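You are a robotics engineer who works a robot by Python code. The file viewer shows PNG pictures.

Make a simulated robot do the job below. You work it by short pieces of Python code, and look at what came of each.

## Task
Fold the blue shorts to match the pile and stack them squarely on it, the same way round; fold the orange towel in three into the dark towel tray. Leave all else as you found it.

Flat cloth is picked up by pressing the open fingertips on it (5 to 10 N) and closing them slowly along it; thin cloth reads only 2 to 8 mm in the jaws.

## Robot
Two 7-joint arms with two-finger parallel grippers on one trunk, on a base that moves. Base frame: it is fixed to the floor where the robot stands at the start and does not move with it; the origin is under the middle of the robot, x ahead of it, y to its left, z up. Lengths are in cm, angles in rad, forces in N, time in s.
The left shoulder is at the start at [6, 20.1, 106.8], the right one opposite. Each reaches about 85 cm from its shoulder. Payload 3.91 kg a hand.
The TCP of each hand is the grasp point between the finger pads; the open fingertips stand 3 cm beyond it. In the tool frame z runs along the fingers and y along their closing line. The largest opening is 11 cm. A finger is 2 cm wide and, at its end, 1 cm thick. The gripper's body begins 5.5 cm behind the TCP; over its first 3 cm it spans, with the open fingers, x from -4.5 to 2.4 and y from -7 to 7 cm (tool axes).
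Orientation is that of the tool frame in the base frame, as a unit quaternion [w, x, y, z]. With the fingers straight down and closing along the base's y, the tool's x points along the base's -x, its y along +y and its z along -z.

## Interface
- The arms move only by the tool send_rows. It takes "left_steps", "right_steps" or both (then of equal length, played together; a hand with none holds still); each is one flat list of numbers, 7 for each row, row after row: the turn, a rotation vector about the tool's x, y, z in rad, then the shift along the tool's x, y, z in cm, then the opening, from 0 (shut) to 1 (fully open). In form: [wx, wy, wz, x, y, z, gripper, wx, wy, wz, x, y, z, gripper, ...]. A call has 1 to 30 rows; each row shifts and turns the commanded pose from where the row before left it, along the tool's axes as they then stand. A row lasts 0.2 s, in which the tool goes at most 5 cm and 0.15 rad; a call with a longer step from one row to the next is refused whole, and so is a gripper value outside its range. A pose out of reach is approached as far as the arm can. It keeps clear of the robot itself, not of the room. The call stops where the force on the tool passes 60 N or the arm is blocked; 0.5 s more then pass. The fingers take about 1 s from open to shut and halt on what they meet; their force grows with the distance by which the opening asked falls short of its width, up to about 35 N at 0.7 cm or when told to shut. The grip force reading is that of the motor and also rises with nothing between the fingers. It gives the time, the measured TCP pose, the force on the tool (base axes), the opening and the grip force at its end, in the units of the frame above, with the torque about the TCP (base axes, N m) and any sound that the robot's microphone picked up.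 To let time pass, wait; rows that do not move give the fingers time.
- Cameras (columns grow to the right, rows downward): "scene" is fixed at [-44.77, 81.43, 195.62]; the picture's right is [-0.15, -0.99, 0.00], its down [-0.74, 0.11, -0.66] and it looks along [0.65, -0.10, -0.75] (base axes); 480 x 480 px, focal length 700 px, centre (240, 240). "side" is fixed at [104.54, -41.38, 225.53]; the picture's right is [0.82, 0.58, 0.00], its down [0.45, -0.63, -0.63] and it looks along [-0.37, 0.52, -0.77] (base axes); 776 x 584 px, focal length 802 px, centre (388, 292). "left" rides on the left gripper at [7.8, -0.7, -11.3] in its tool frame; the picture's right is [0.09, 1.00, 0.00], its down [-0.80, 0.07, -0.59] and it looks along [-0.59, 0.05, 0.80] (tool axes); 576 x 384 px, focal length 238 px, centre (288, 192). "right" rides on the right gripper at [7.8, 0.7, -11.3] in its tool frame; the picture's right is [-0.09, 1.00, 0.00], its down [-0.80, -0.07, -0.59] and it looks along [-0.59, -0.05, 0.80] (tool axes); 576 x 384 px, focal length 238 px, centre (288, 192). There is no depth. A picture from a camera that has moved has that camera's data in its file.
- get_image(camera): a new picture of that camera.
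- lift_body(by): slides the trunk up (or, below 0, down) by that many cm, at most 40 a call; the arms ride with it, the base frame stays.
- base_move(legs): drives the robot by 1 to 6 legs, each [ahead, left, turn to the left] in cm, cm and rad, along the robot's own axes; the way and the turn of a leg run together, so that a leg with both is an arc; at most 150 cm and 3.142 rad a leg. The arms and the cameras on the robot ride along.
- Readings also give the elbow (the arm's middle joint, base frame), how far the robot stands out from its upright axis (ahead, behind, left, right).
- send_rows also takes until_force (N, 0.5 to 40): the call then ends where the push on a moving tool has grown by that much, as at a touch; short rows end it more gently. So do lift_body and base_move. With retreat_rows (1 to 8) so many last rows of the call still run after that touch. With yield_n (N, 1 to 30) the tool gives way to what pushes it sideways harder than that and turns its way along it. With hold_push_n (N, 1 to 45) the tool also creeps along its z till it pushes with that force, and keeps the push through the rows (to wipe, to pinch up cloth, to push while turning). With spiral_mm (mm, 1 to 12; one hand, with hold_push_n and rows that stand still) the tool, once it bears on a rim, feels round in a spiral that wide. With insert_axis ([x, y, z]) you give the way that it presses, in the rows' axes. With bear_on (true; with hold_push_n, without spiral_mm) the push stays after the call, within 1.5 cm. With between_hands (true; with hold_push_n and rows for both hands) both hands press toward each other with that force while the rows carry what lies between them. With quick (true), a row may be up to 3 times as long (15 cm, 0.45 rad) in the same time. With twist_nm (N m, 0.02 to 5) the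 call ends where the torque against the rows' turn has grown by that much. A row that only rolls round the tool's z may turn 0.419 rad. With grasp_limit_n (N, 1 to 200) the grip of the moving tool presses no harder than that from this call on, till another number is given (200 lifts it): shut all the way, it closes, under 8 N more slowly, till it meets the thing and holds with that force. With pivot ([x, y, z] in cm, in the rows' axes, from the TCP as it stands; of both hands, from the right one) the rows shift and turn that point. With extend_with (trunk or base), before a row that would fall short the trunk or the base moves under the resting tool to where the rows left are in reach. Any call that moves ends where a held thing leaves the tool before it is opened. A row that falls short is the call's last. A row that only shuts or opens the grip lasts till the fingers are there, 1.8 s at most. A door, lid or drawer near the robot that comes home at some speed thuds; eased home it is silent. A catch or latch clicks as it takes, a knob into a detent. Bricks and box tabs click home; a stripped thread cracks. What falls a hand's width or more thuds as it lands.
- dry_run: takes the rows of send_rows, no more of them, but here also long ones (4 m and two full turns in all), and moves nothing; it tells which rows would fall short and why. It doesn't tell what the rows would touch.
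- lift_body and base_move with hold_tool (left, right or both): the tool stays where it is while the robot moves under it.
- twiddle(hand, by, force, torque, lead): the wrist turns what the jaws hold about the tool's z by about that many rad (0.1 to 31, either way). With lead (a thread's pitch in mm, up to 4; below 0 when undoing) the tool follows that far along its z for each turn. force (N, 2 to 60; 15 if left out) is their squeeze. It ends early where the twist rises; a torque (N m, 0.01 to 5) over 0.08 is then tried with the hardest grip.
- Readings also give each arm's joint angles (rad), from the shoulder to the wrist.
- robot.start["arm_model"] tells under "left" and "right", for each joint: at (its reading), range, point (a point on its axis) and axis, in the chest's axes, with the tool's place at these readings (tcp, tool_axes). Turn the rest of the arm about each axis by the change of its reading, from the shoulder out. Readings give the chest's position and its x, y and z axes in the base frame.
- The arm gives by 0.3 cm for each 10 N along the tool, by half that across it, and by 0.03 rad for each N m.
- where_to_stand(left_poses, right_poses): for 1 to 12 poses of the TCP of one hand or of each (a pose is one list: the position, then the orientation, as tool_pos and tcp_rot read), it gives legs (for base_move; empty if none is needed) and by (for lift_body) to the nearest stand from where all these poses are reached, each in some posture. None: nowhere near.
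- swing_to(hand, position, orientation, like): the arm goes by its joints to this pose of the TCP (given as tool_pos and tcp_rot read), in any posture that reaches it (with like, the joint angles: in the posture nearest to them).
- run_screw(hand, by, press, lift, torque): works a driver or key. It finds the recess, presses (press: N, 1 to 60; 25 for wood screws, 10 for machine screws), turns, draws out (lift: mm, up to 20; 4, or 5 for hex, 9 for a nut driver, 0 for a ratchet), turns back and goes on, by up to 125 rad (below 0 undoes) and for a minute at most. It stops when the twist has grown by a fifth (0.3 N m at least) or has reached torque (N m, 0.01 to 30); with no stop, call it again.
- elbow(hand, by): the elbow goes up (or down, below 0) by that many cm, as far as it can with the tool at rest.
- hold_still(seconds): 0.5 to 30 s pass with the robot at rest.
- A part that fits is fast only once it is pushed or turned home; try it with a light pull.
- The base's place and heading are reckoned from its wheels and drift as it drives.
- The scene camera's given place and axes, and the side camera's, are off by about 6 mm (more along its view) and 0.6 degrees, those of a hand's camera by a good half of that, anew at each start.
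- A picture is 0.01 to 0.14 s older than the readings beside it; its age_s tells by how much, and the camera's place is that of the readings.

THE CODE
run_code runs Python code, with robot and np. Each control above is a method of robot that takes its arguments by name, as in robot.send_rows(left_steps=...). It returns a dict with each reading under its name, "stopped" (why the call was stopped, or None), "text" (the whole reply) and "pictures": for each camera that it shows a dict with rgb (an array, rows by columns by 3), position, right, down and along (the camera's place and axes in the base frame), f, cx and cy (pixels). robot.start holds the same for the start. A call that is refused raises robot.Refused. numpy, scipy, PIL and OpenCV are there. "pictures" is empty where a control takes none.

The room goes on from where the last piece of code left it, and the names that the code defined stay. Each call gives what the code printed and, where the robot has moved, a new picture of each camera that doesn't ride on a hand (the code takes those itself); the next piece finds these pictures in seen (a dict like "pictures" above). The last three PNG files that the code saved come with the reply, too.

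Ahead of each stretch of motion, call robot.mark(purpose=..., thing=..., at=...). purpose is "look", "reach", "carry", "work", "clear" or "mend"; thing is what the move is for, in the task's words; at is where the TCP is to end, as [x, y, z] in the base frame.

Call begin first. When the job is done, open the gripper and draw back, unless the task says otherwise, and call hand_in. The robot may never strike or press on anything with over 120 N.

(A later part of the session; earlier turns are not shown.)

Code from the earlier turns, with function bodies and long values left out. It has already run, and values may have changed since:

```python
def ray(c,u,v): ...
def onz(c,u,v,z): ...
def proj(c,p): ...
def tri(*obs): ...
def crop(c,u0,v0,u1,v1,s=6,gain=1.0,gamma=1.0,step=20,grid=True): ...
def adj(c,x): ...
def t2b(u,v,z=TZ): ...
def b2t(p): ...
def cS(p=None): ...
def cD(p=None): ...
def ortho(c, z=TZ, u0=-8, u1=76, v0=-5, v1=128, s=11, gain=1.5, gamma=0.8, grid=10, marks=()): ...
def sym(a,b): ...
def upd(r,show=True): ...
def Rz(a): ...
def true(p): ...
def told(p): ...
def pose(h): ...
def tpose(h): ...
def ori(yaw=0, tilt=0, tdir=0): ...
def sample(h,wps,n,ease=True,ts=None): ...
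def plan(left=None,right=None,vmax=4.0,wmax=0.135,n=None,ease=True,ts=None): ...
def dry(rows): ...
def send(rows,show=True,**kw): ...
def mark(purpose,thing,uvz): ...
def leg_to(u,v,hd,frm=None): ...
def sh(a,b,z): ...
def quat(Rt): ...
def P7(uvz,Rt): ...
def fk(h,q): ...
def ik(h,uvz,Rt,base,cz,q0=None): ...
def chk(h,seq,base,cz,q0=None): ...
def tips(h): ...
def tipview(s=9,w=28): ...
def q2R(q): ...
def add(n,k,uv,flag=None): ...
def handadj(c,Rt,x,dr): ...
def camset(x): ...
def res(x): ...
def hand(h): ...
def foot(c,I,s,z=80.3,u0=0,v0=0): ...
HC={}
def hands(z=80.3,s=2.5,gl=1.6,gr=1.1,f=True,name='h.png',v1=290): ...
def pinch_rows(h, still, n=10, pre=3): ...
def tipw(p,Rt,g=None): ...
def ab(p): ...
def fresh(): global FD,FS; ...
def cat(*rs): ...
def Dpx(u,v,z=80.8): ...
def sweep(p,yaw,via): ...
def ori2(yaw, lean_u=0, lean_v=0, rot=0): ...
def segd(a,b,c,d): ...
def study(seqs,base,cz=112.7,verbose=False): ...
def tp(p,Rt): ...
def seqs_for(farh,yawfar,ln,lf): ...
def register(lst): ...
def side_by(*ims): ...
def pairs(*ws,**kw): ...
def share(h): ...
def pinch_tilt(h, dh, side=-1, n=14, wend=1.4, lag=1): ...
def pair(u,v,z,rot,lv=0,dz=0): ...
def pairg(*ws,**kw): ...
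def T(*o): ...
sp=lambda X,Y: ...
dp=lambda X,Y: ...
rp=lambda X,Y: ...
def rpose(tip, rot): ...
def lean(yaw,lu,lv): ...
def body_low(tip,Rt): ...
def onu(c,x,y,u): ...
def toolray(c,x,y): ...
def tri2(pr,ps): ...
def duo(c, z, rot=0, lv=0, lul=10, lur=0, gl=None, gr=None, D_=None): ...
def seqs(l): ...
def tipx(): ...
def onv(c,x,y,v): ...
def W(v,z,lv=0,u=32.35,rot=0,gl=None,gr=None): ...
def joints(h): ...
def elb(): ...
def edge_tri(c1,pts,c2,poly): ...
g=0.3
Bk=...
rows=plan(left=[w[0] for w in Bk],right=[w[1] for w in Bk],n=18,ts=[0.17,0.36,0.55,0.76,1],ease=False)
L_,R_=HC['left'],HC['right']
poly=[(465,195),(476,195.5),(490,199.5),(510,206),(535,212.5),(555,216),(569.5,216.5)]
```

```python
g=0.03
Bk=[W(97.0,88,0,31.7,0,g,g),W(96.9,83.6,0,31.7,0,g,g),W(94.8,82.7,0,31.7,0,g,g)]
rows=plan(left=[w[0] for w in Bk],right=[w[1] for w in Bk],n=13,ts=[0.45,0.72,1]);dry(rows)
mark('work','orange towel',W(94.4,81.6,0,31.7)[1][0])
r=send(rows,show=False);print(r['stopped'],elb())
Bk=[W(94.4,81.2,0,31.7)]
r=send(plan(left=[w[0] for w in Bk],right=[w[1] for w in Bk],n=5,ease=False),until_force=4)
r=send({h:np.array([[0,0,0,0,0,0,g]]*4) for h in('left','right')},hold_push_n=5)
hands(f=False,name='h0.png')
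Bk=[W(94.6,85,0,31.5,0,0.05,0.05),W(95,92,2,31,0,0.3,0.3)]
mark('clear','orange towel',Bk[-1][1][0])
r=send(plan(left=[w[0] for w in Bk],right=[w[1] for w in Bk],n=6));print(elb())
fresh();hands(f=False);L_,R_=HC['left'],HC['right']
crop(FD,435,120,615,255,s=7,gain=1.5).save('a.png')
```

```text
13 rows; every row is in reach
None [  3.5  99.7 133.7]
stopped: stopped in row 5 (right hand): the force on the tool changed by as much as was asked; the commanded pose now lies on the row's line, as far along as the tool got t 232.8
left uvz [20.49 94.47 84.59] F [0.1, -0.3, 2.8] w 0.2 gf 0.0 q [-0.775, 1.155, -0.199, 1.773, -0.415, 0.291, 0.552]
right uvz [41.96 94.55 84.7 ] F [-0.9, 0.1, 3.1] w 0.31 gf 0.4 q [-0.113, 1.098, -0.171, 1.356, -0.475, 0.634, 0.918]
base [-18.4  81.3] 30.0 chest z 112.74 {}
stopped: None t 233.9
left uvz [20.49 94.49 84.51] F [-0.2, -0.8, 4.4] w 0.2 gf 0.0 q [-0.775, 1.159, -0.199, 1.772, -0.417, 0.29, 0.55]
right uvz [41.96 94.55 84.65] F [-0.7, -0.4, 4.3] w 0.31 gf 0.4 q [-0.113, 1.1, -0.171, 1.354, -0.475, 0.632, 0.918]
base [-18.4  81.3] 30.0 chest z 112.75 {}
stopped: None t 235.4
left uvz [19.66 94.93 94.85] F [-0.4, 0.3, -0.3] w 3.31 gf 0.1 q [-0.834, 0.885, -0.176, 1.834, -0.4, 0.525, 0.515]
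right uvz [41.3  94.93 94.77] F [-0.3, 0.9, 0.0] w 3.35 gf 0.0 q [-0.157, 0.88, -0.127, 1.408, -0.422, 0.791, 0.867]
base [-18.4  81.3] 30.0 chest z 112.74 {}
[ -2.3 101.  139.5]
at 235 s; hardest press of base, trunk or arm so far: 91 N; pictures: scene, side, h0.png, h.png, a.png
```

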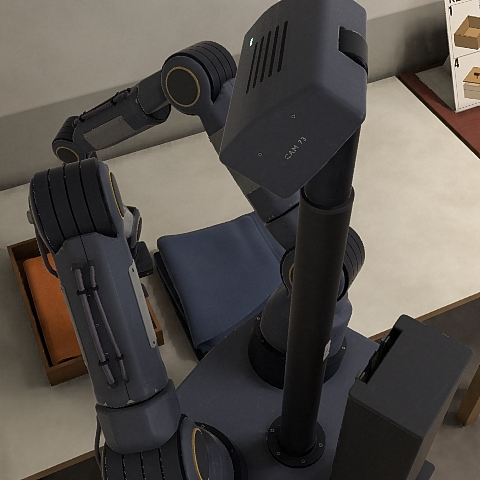

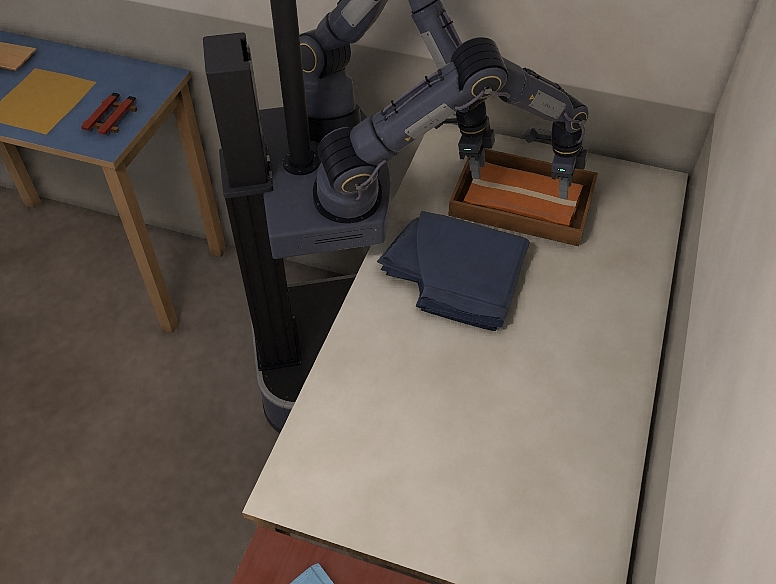

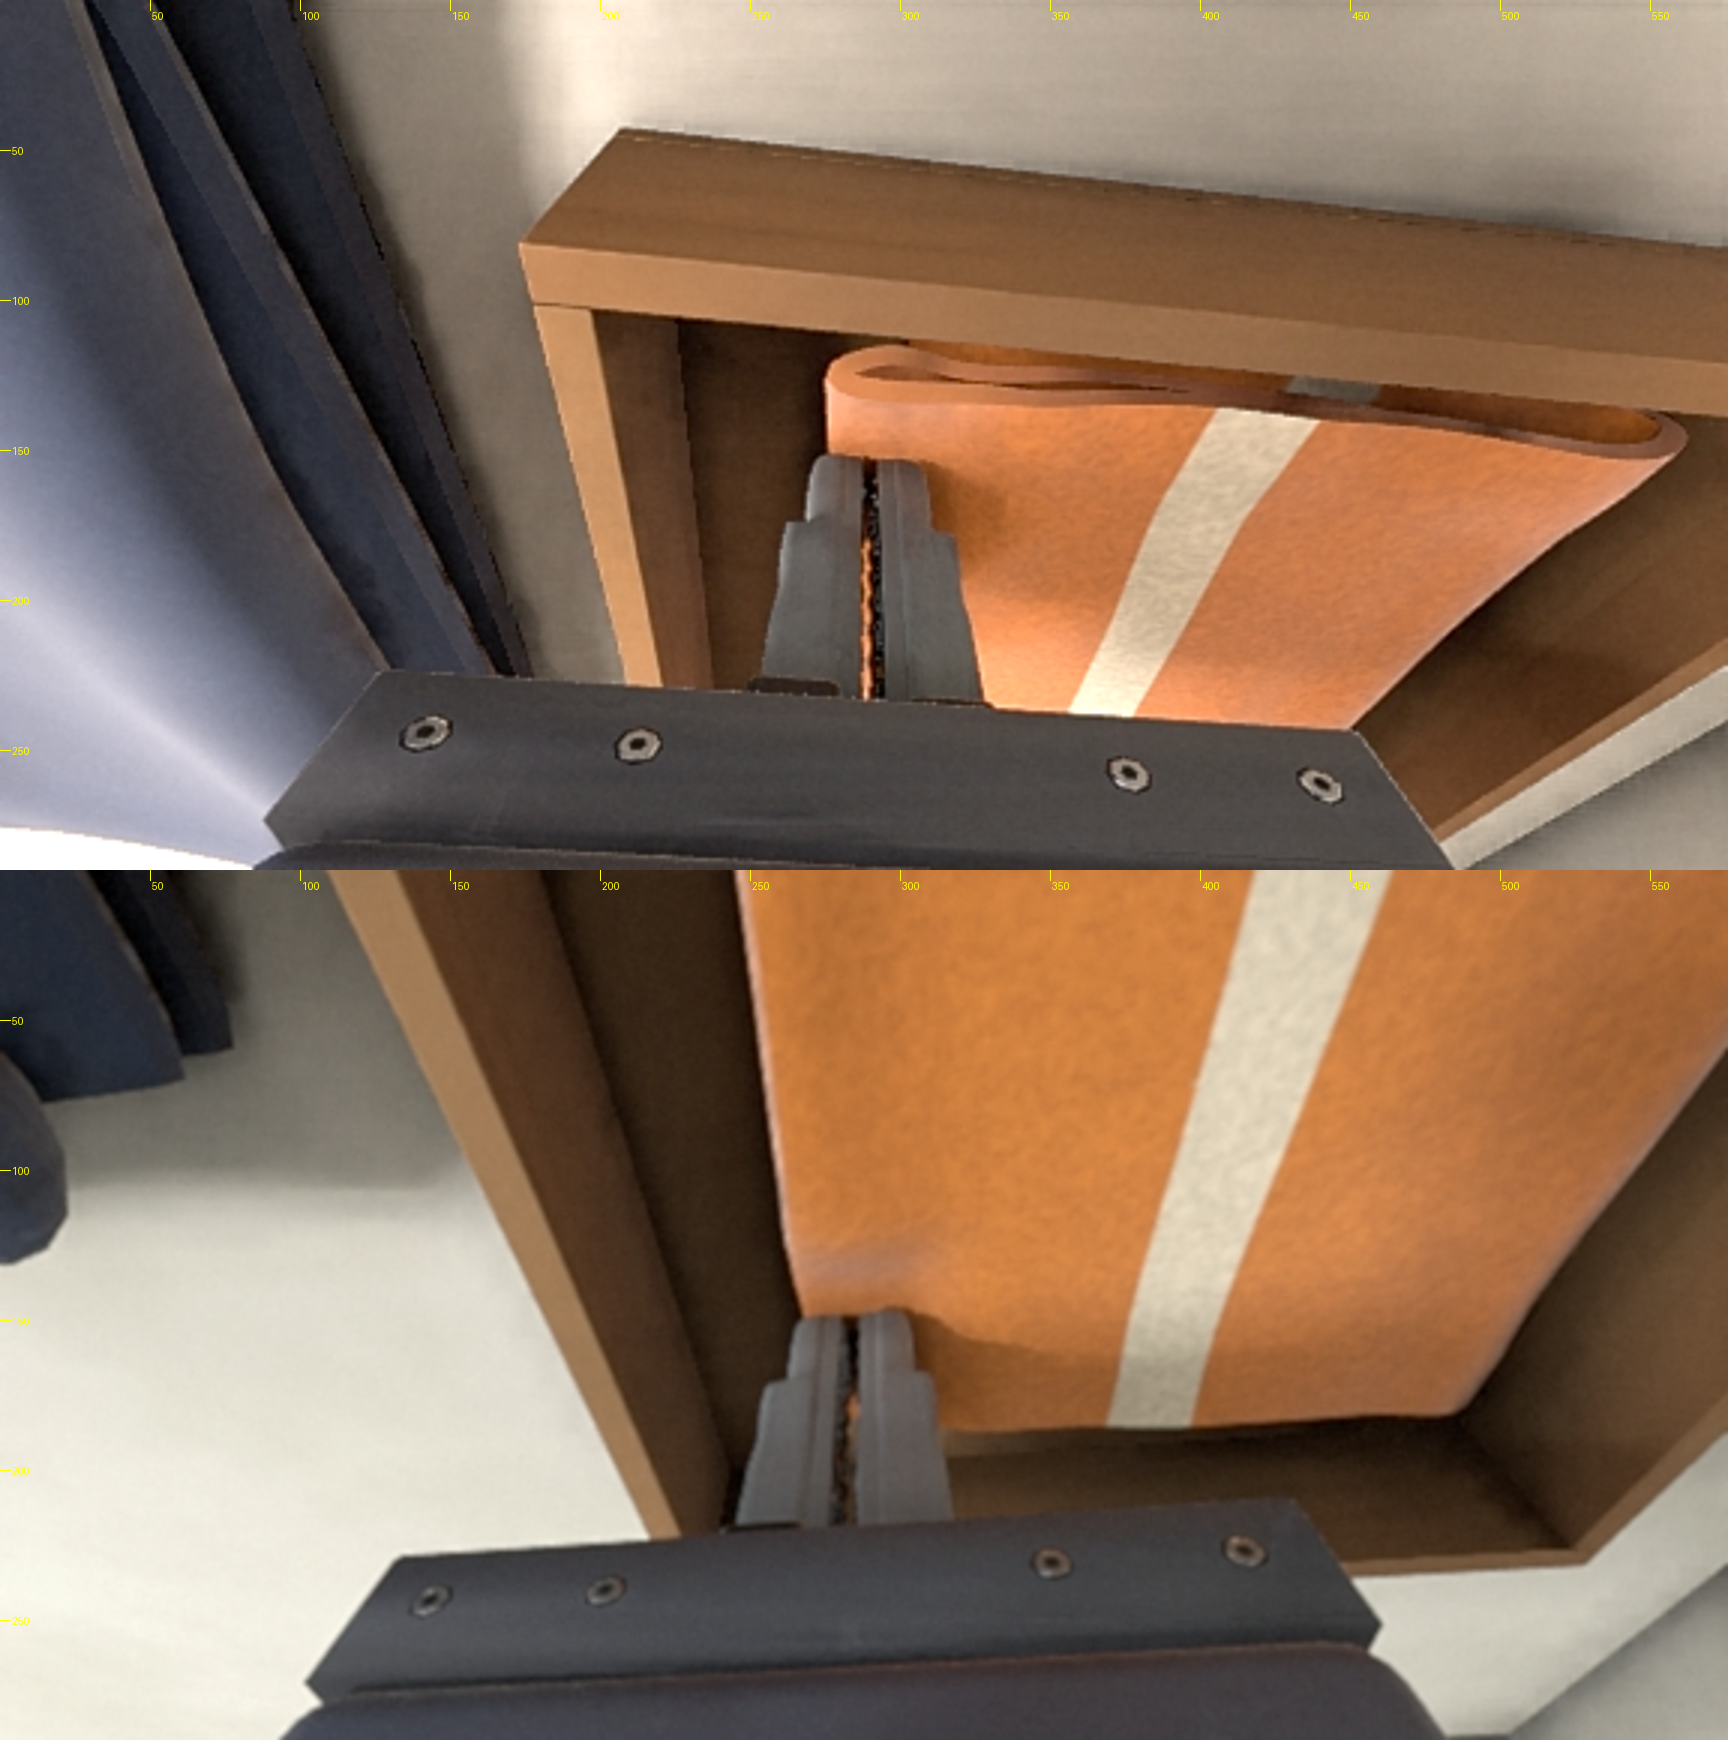

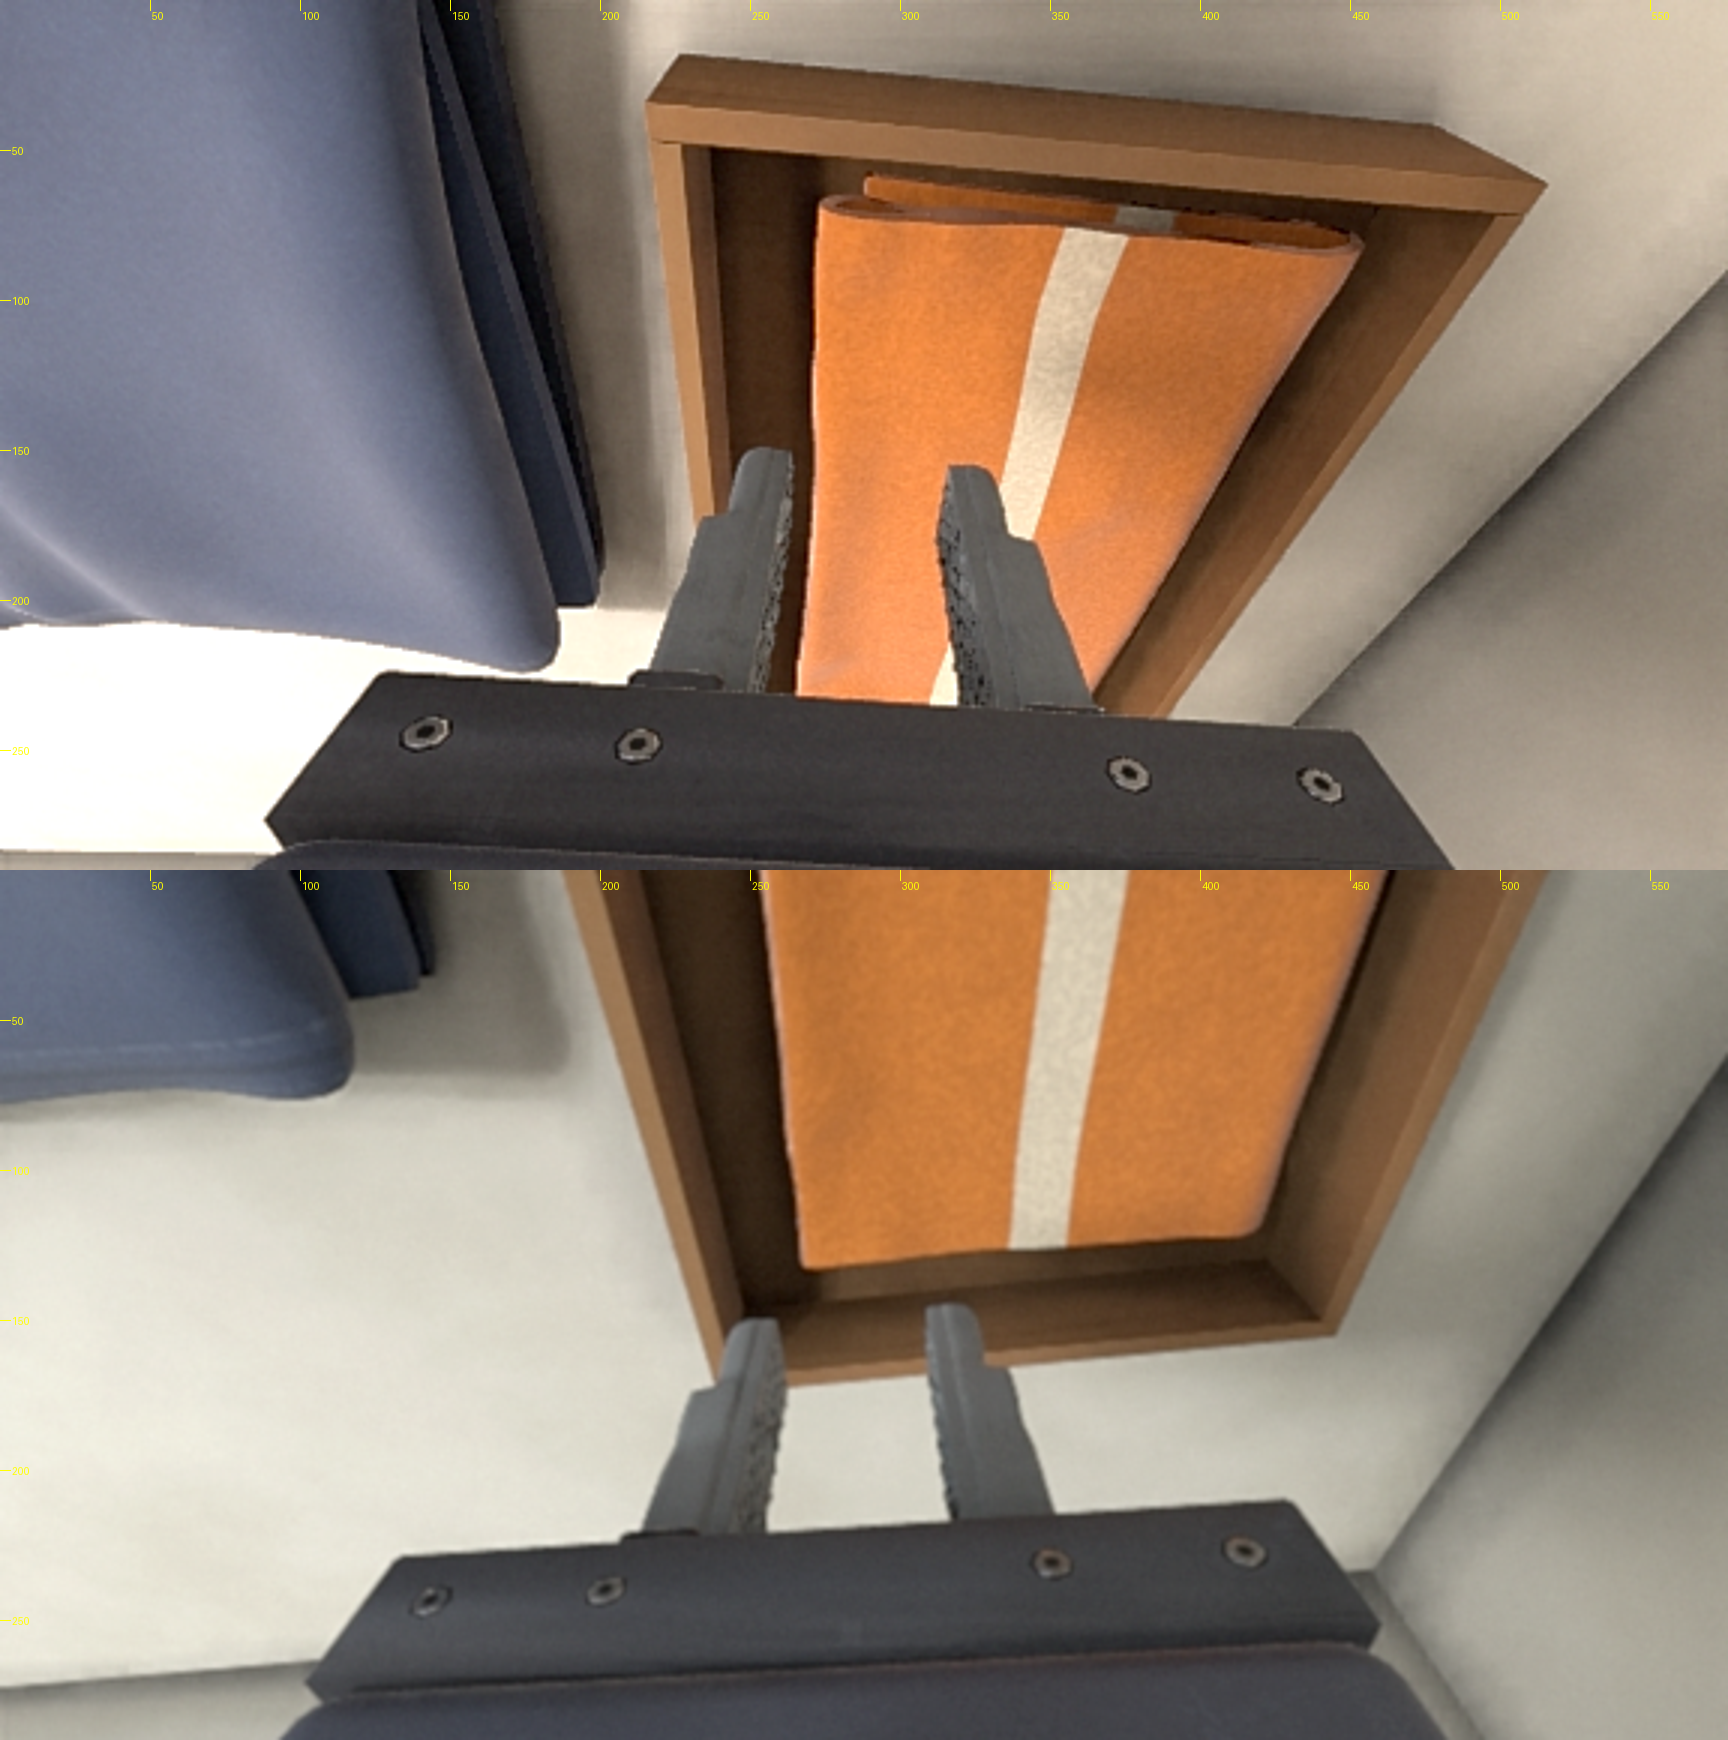

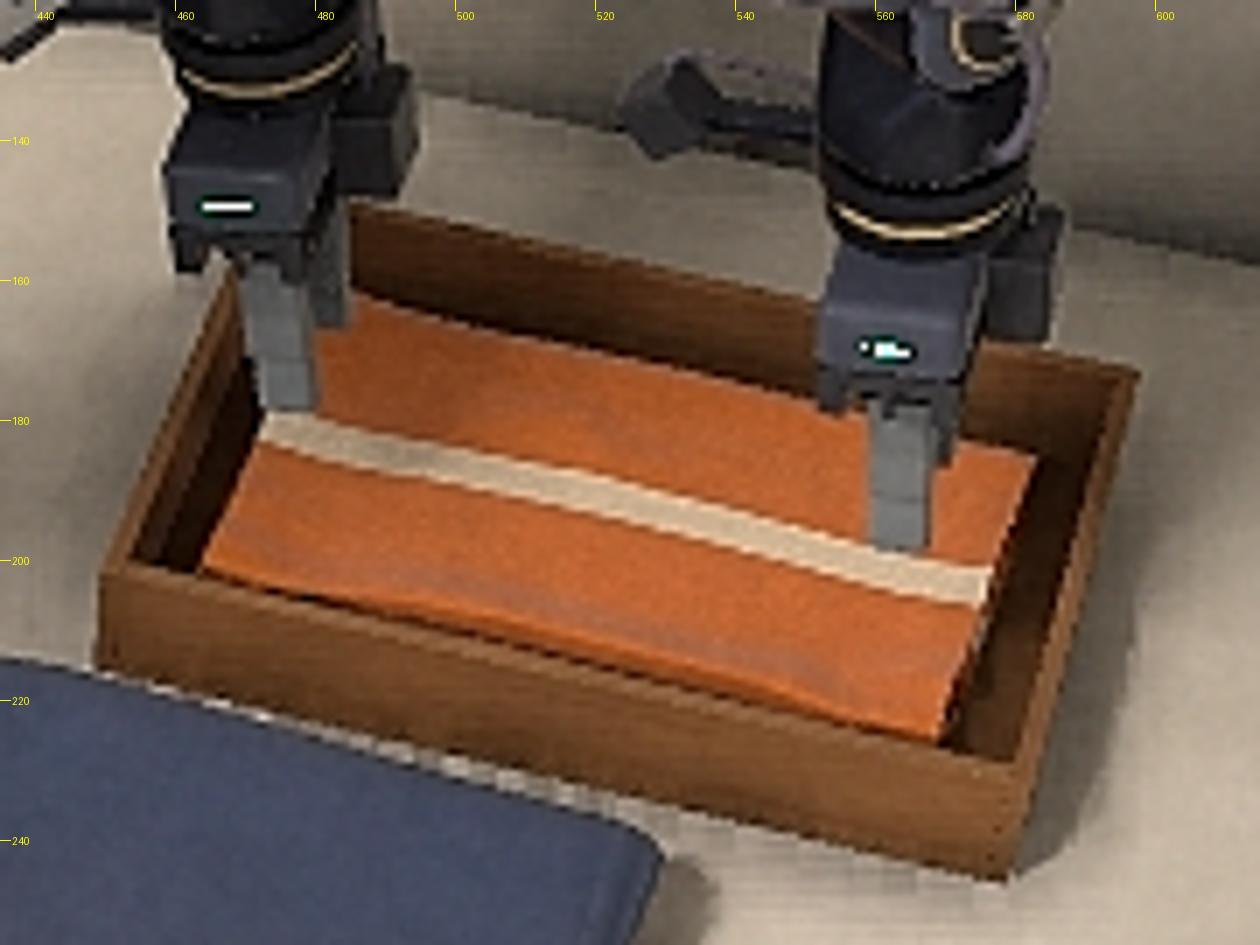

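```python
L_,R_=HC['left'],HC['right']
print('right fold near',T((L_,273,70),(FD,464,200.5)),'far',T((R_,267,132.5),(FD,569.3,224)))
poly=[(464,200.5),(480,202.5),(505,206.5),(530,212),(552,219),(569.3,224)]
edge_tri(L_,[(271,120),(271,160),(269,195)],FD,poly)
print('left fold near',b2t(onz(L_,454.5,82,81.9)).round(1),'far',T((R_,420,121),(FD,583,185)))
wl=[tipw((11,95,108),ori2(0,8,0,8),1.0)];wr=[tipw((29,80,110),ori2(0,8,0,8),1.0)]
rows=plan(left=wl,right=wr,vmax=3.5);dry(rows)
print(study({'left':[wl[0][:2]],'right':[wr[0][:2]]},(-18.4,81.3,30),verbose=True))
mark('clear','orange towel',wr[0][0])
n=len(rows['left'])
r=send({h:v[:n//2] for h,v in rows.items()},show=False);print(r['stopped'],elb())
if not r['stopped'] and elb()[1]<110: r=send({h:v[n//2:] for h,v in rows.items()});print(elb())
fresh();hands(f=False)
crop(FD,360,130,620,345,s=5,gain=1.7).save('a.png')
```

```text
right fold near (array([18. , 93.7, 82.4]), [(np.float64(0.8), np.float64(1.8)), (np.float64(-0.5), np.float64(0.1))]) far (array([44.9, 93.2, 83. ]), [(np.float64(1.0), np.float64(1.7)), (np.float64(-0.8), np.float64(0.3))])
(271, 120) [22.2 93.6 83.2] 0.2
(271, 160) [27.  93.7 83.4] 0.3
(269, 195) [32.5 93.6 83.7] 0.2
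left fold near [ 17.9 110.6  81.9] far (array([ 45.8, 109.9,  81.8]), [(np.float64(-0.3), np.float64(-0.3)), (np.float64(0.1), np.float64(-0.2))])
10 rows; every row is in reach
left [ 10.6  94.9 111. ] 0.00 [-0.85  0.39 -0.    1.94 -0.35  0.99  0.66] [-17. 107. 145.]
right [ 28.6  79.9 113. ] 0.00 [-0.12  0.1  -0.    1.9  -0.47  1.1   0.69] [  5.  59. 144.]
(np.float64(0.0), np.float64(0.72), np.float64(1.9), np.float64(23.5))
None [ -9.8 103.2 143.9]
stopped: None t 238.3
left uvz [ 10.58  94.89 110.94] F [-0.5, 0.2, 0.4] w 11.0 gf 0.0 q [-0.976, 0.379, -0.145, 1.951, -0.29, 0.972, 0.614]
right uvz [ 28.55  79.88 112.96] F [-0.1, 0.6, 0.1] w 11.0 gf 0.2 q [-0.241, 0.089, -0.12, 1.92, -0.454, 1.087, 0.689]
base [-18.4  81.3] 30.0 chest z 112.74 {}
[-17.4 106.  145.8]
at 238 s; hardest press of base, trunk or arm so far: 91 N; pictures: scene, side, h.png, a.png
```

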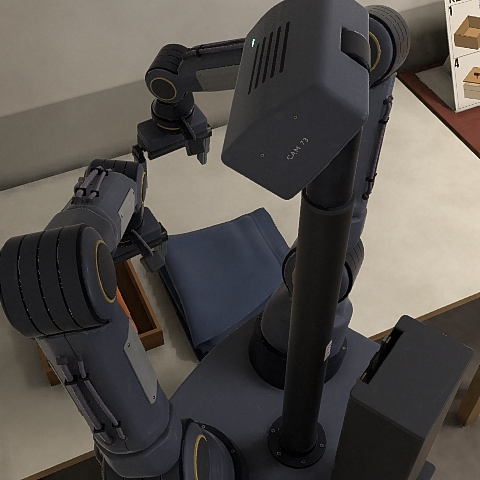

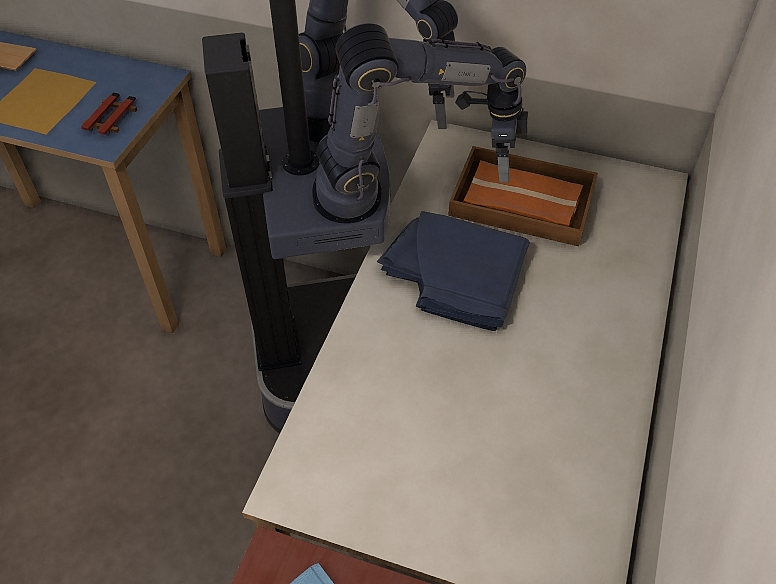

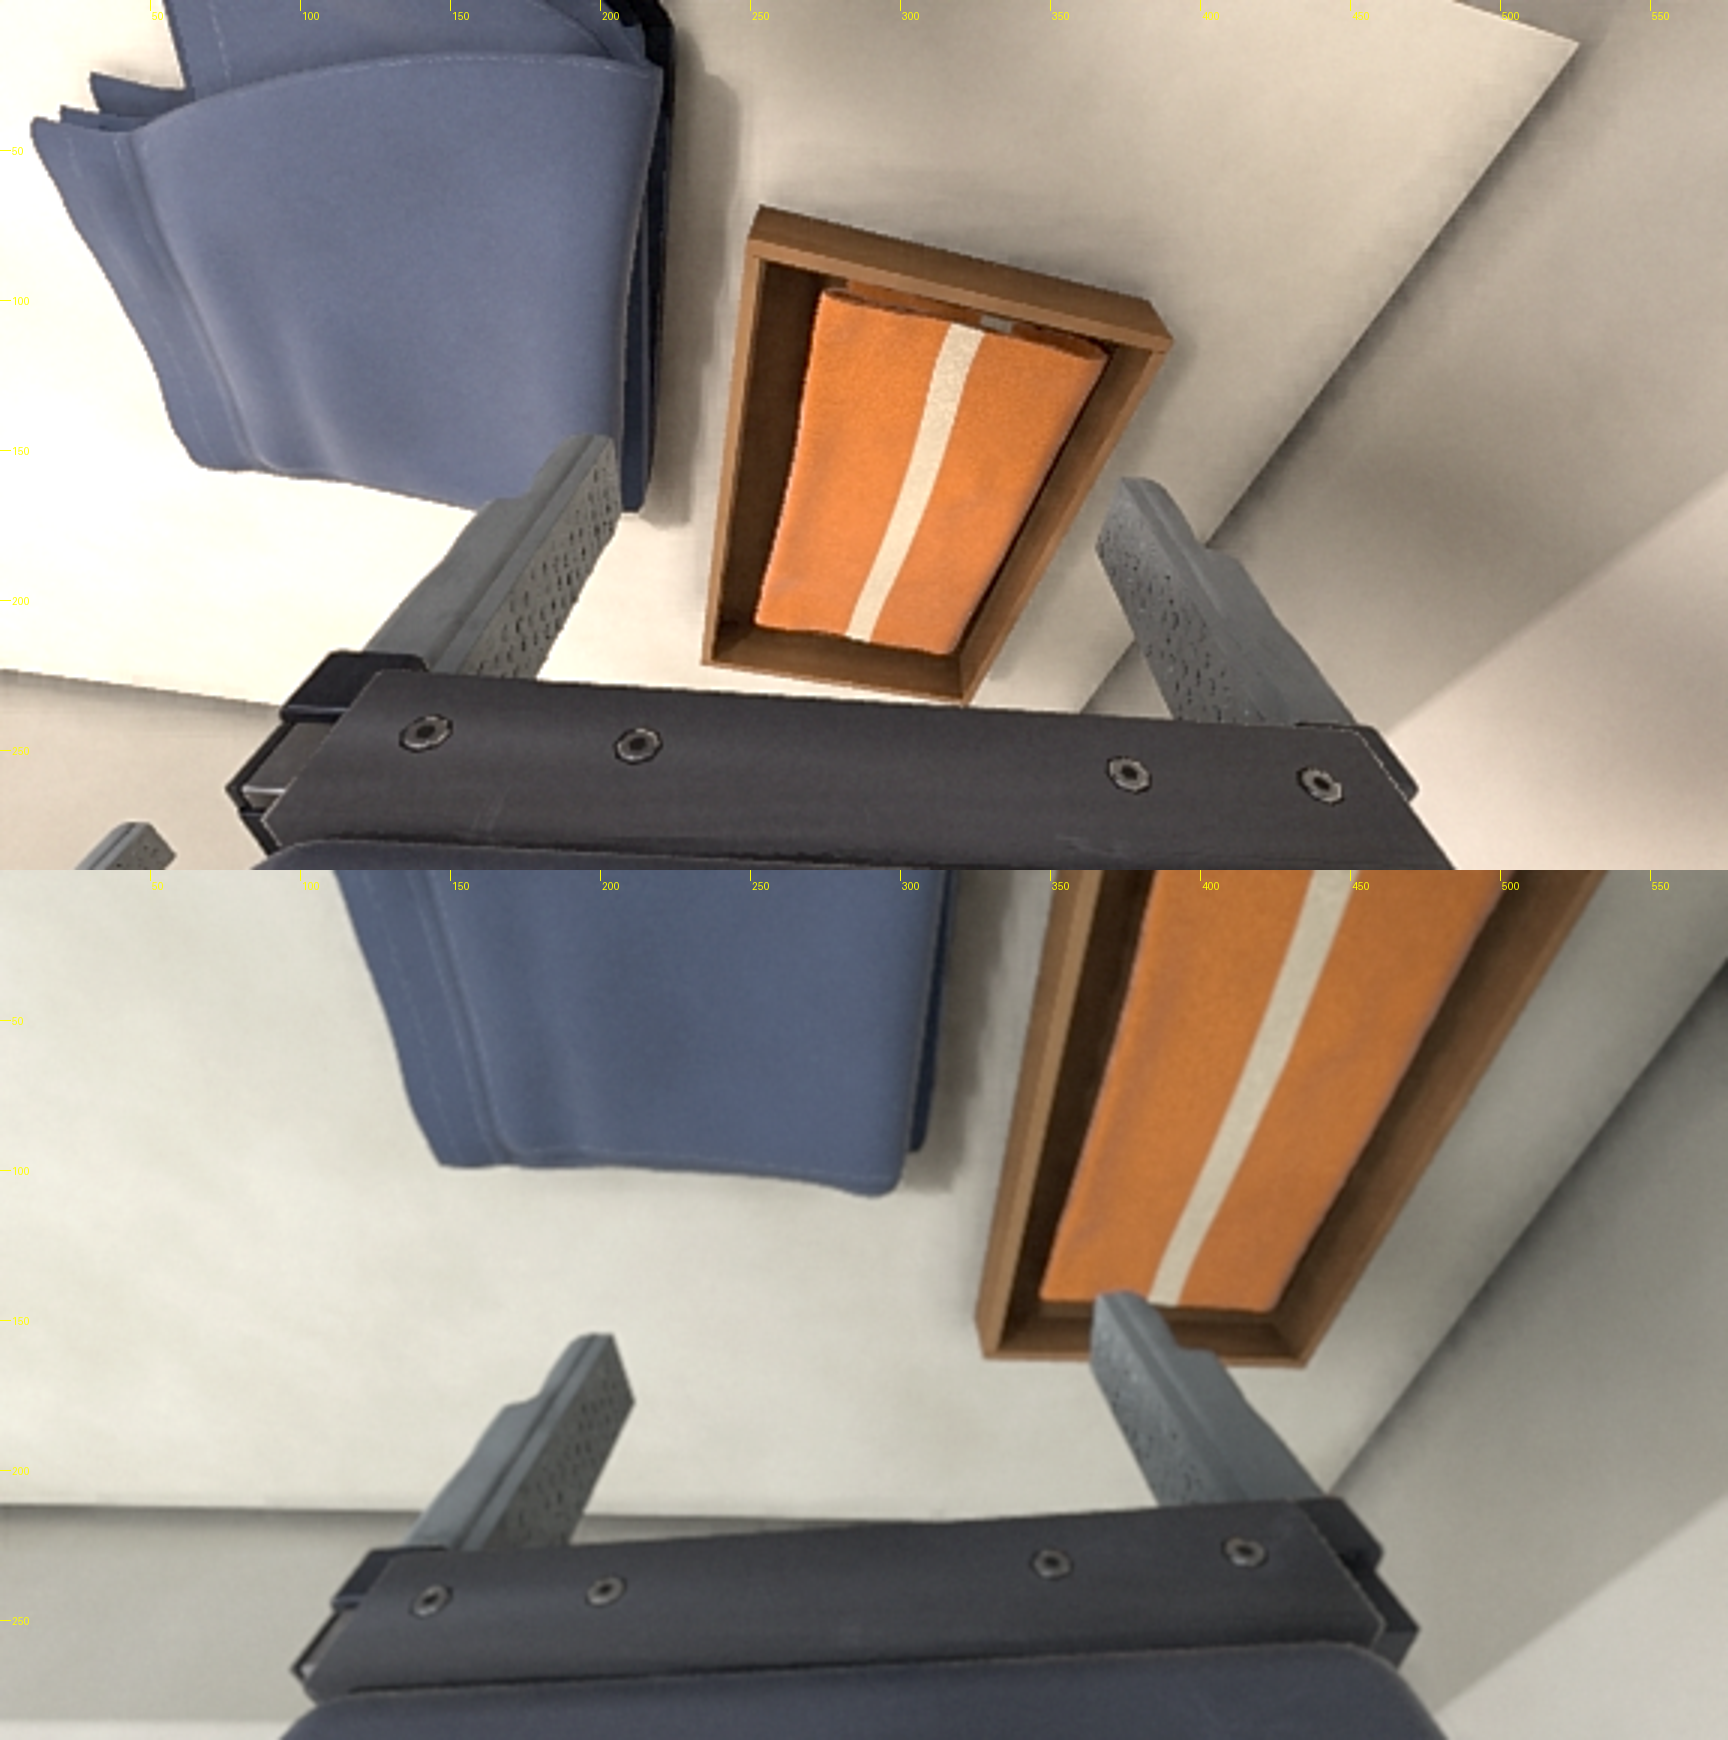

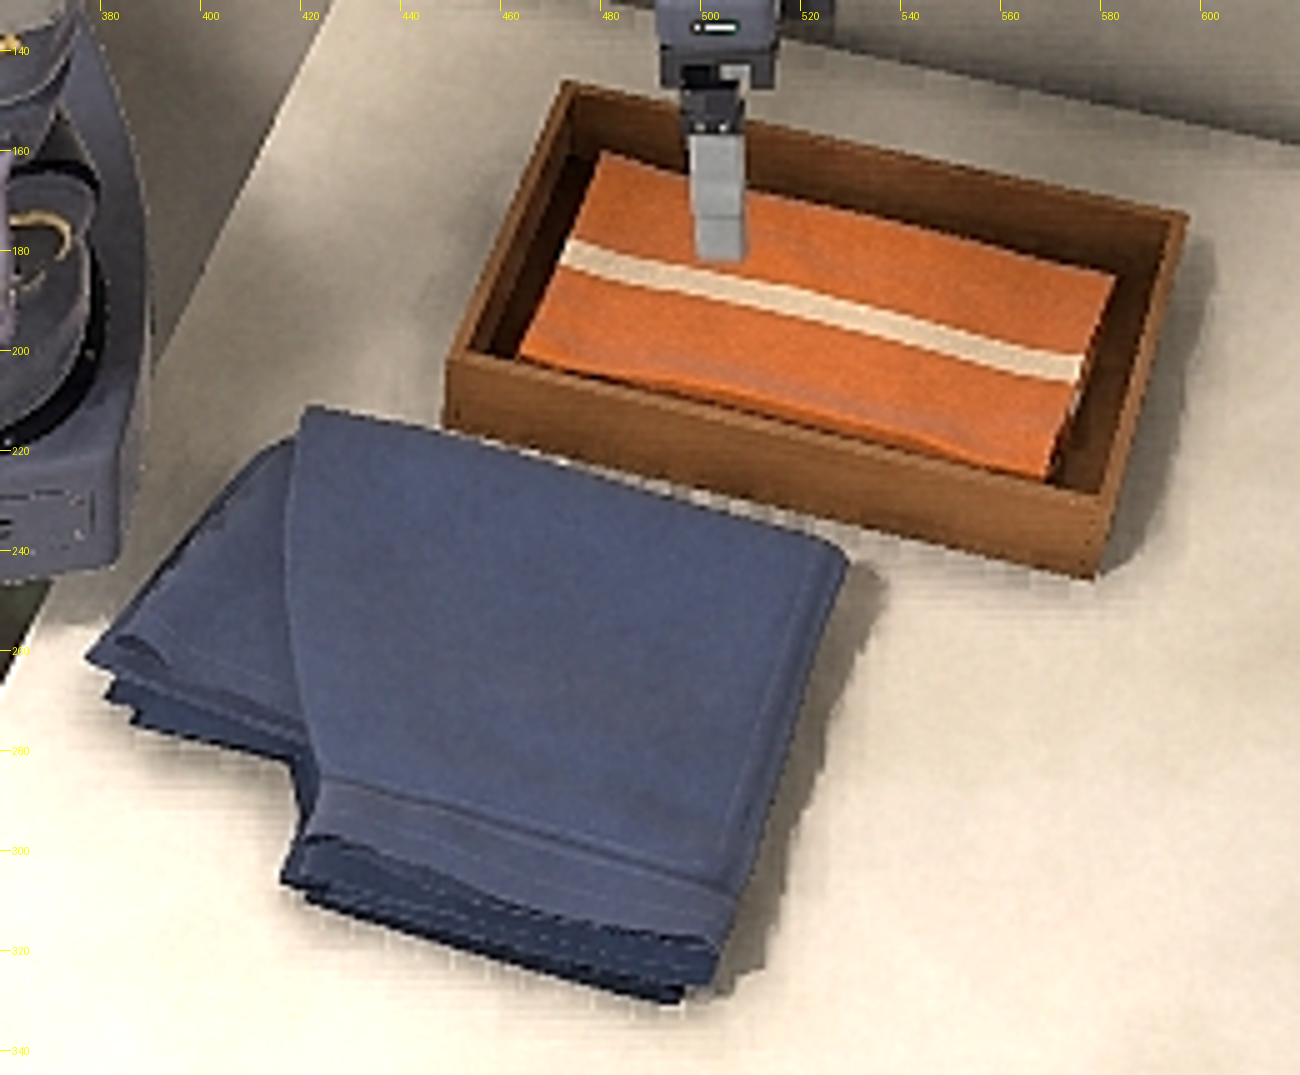

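Request:
hand_in()

```text
Handed in.
```

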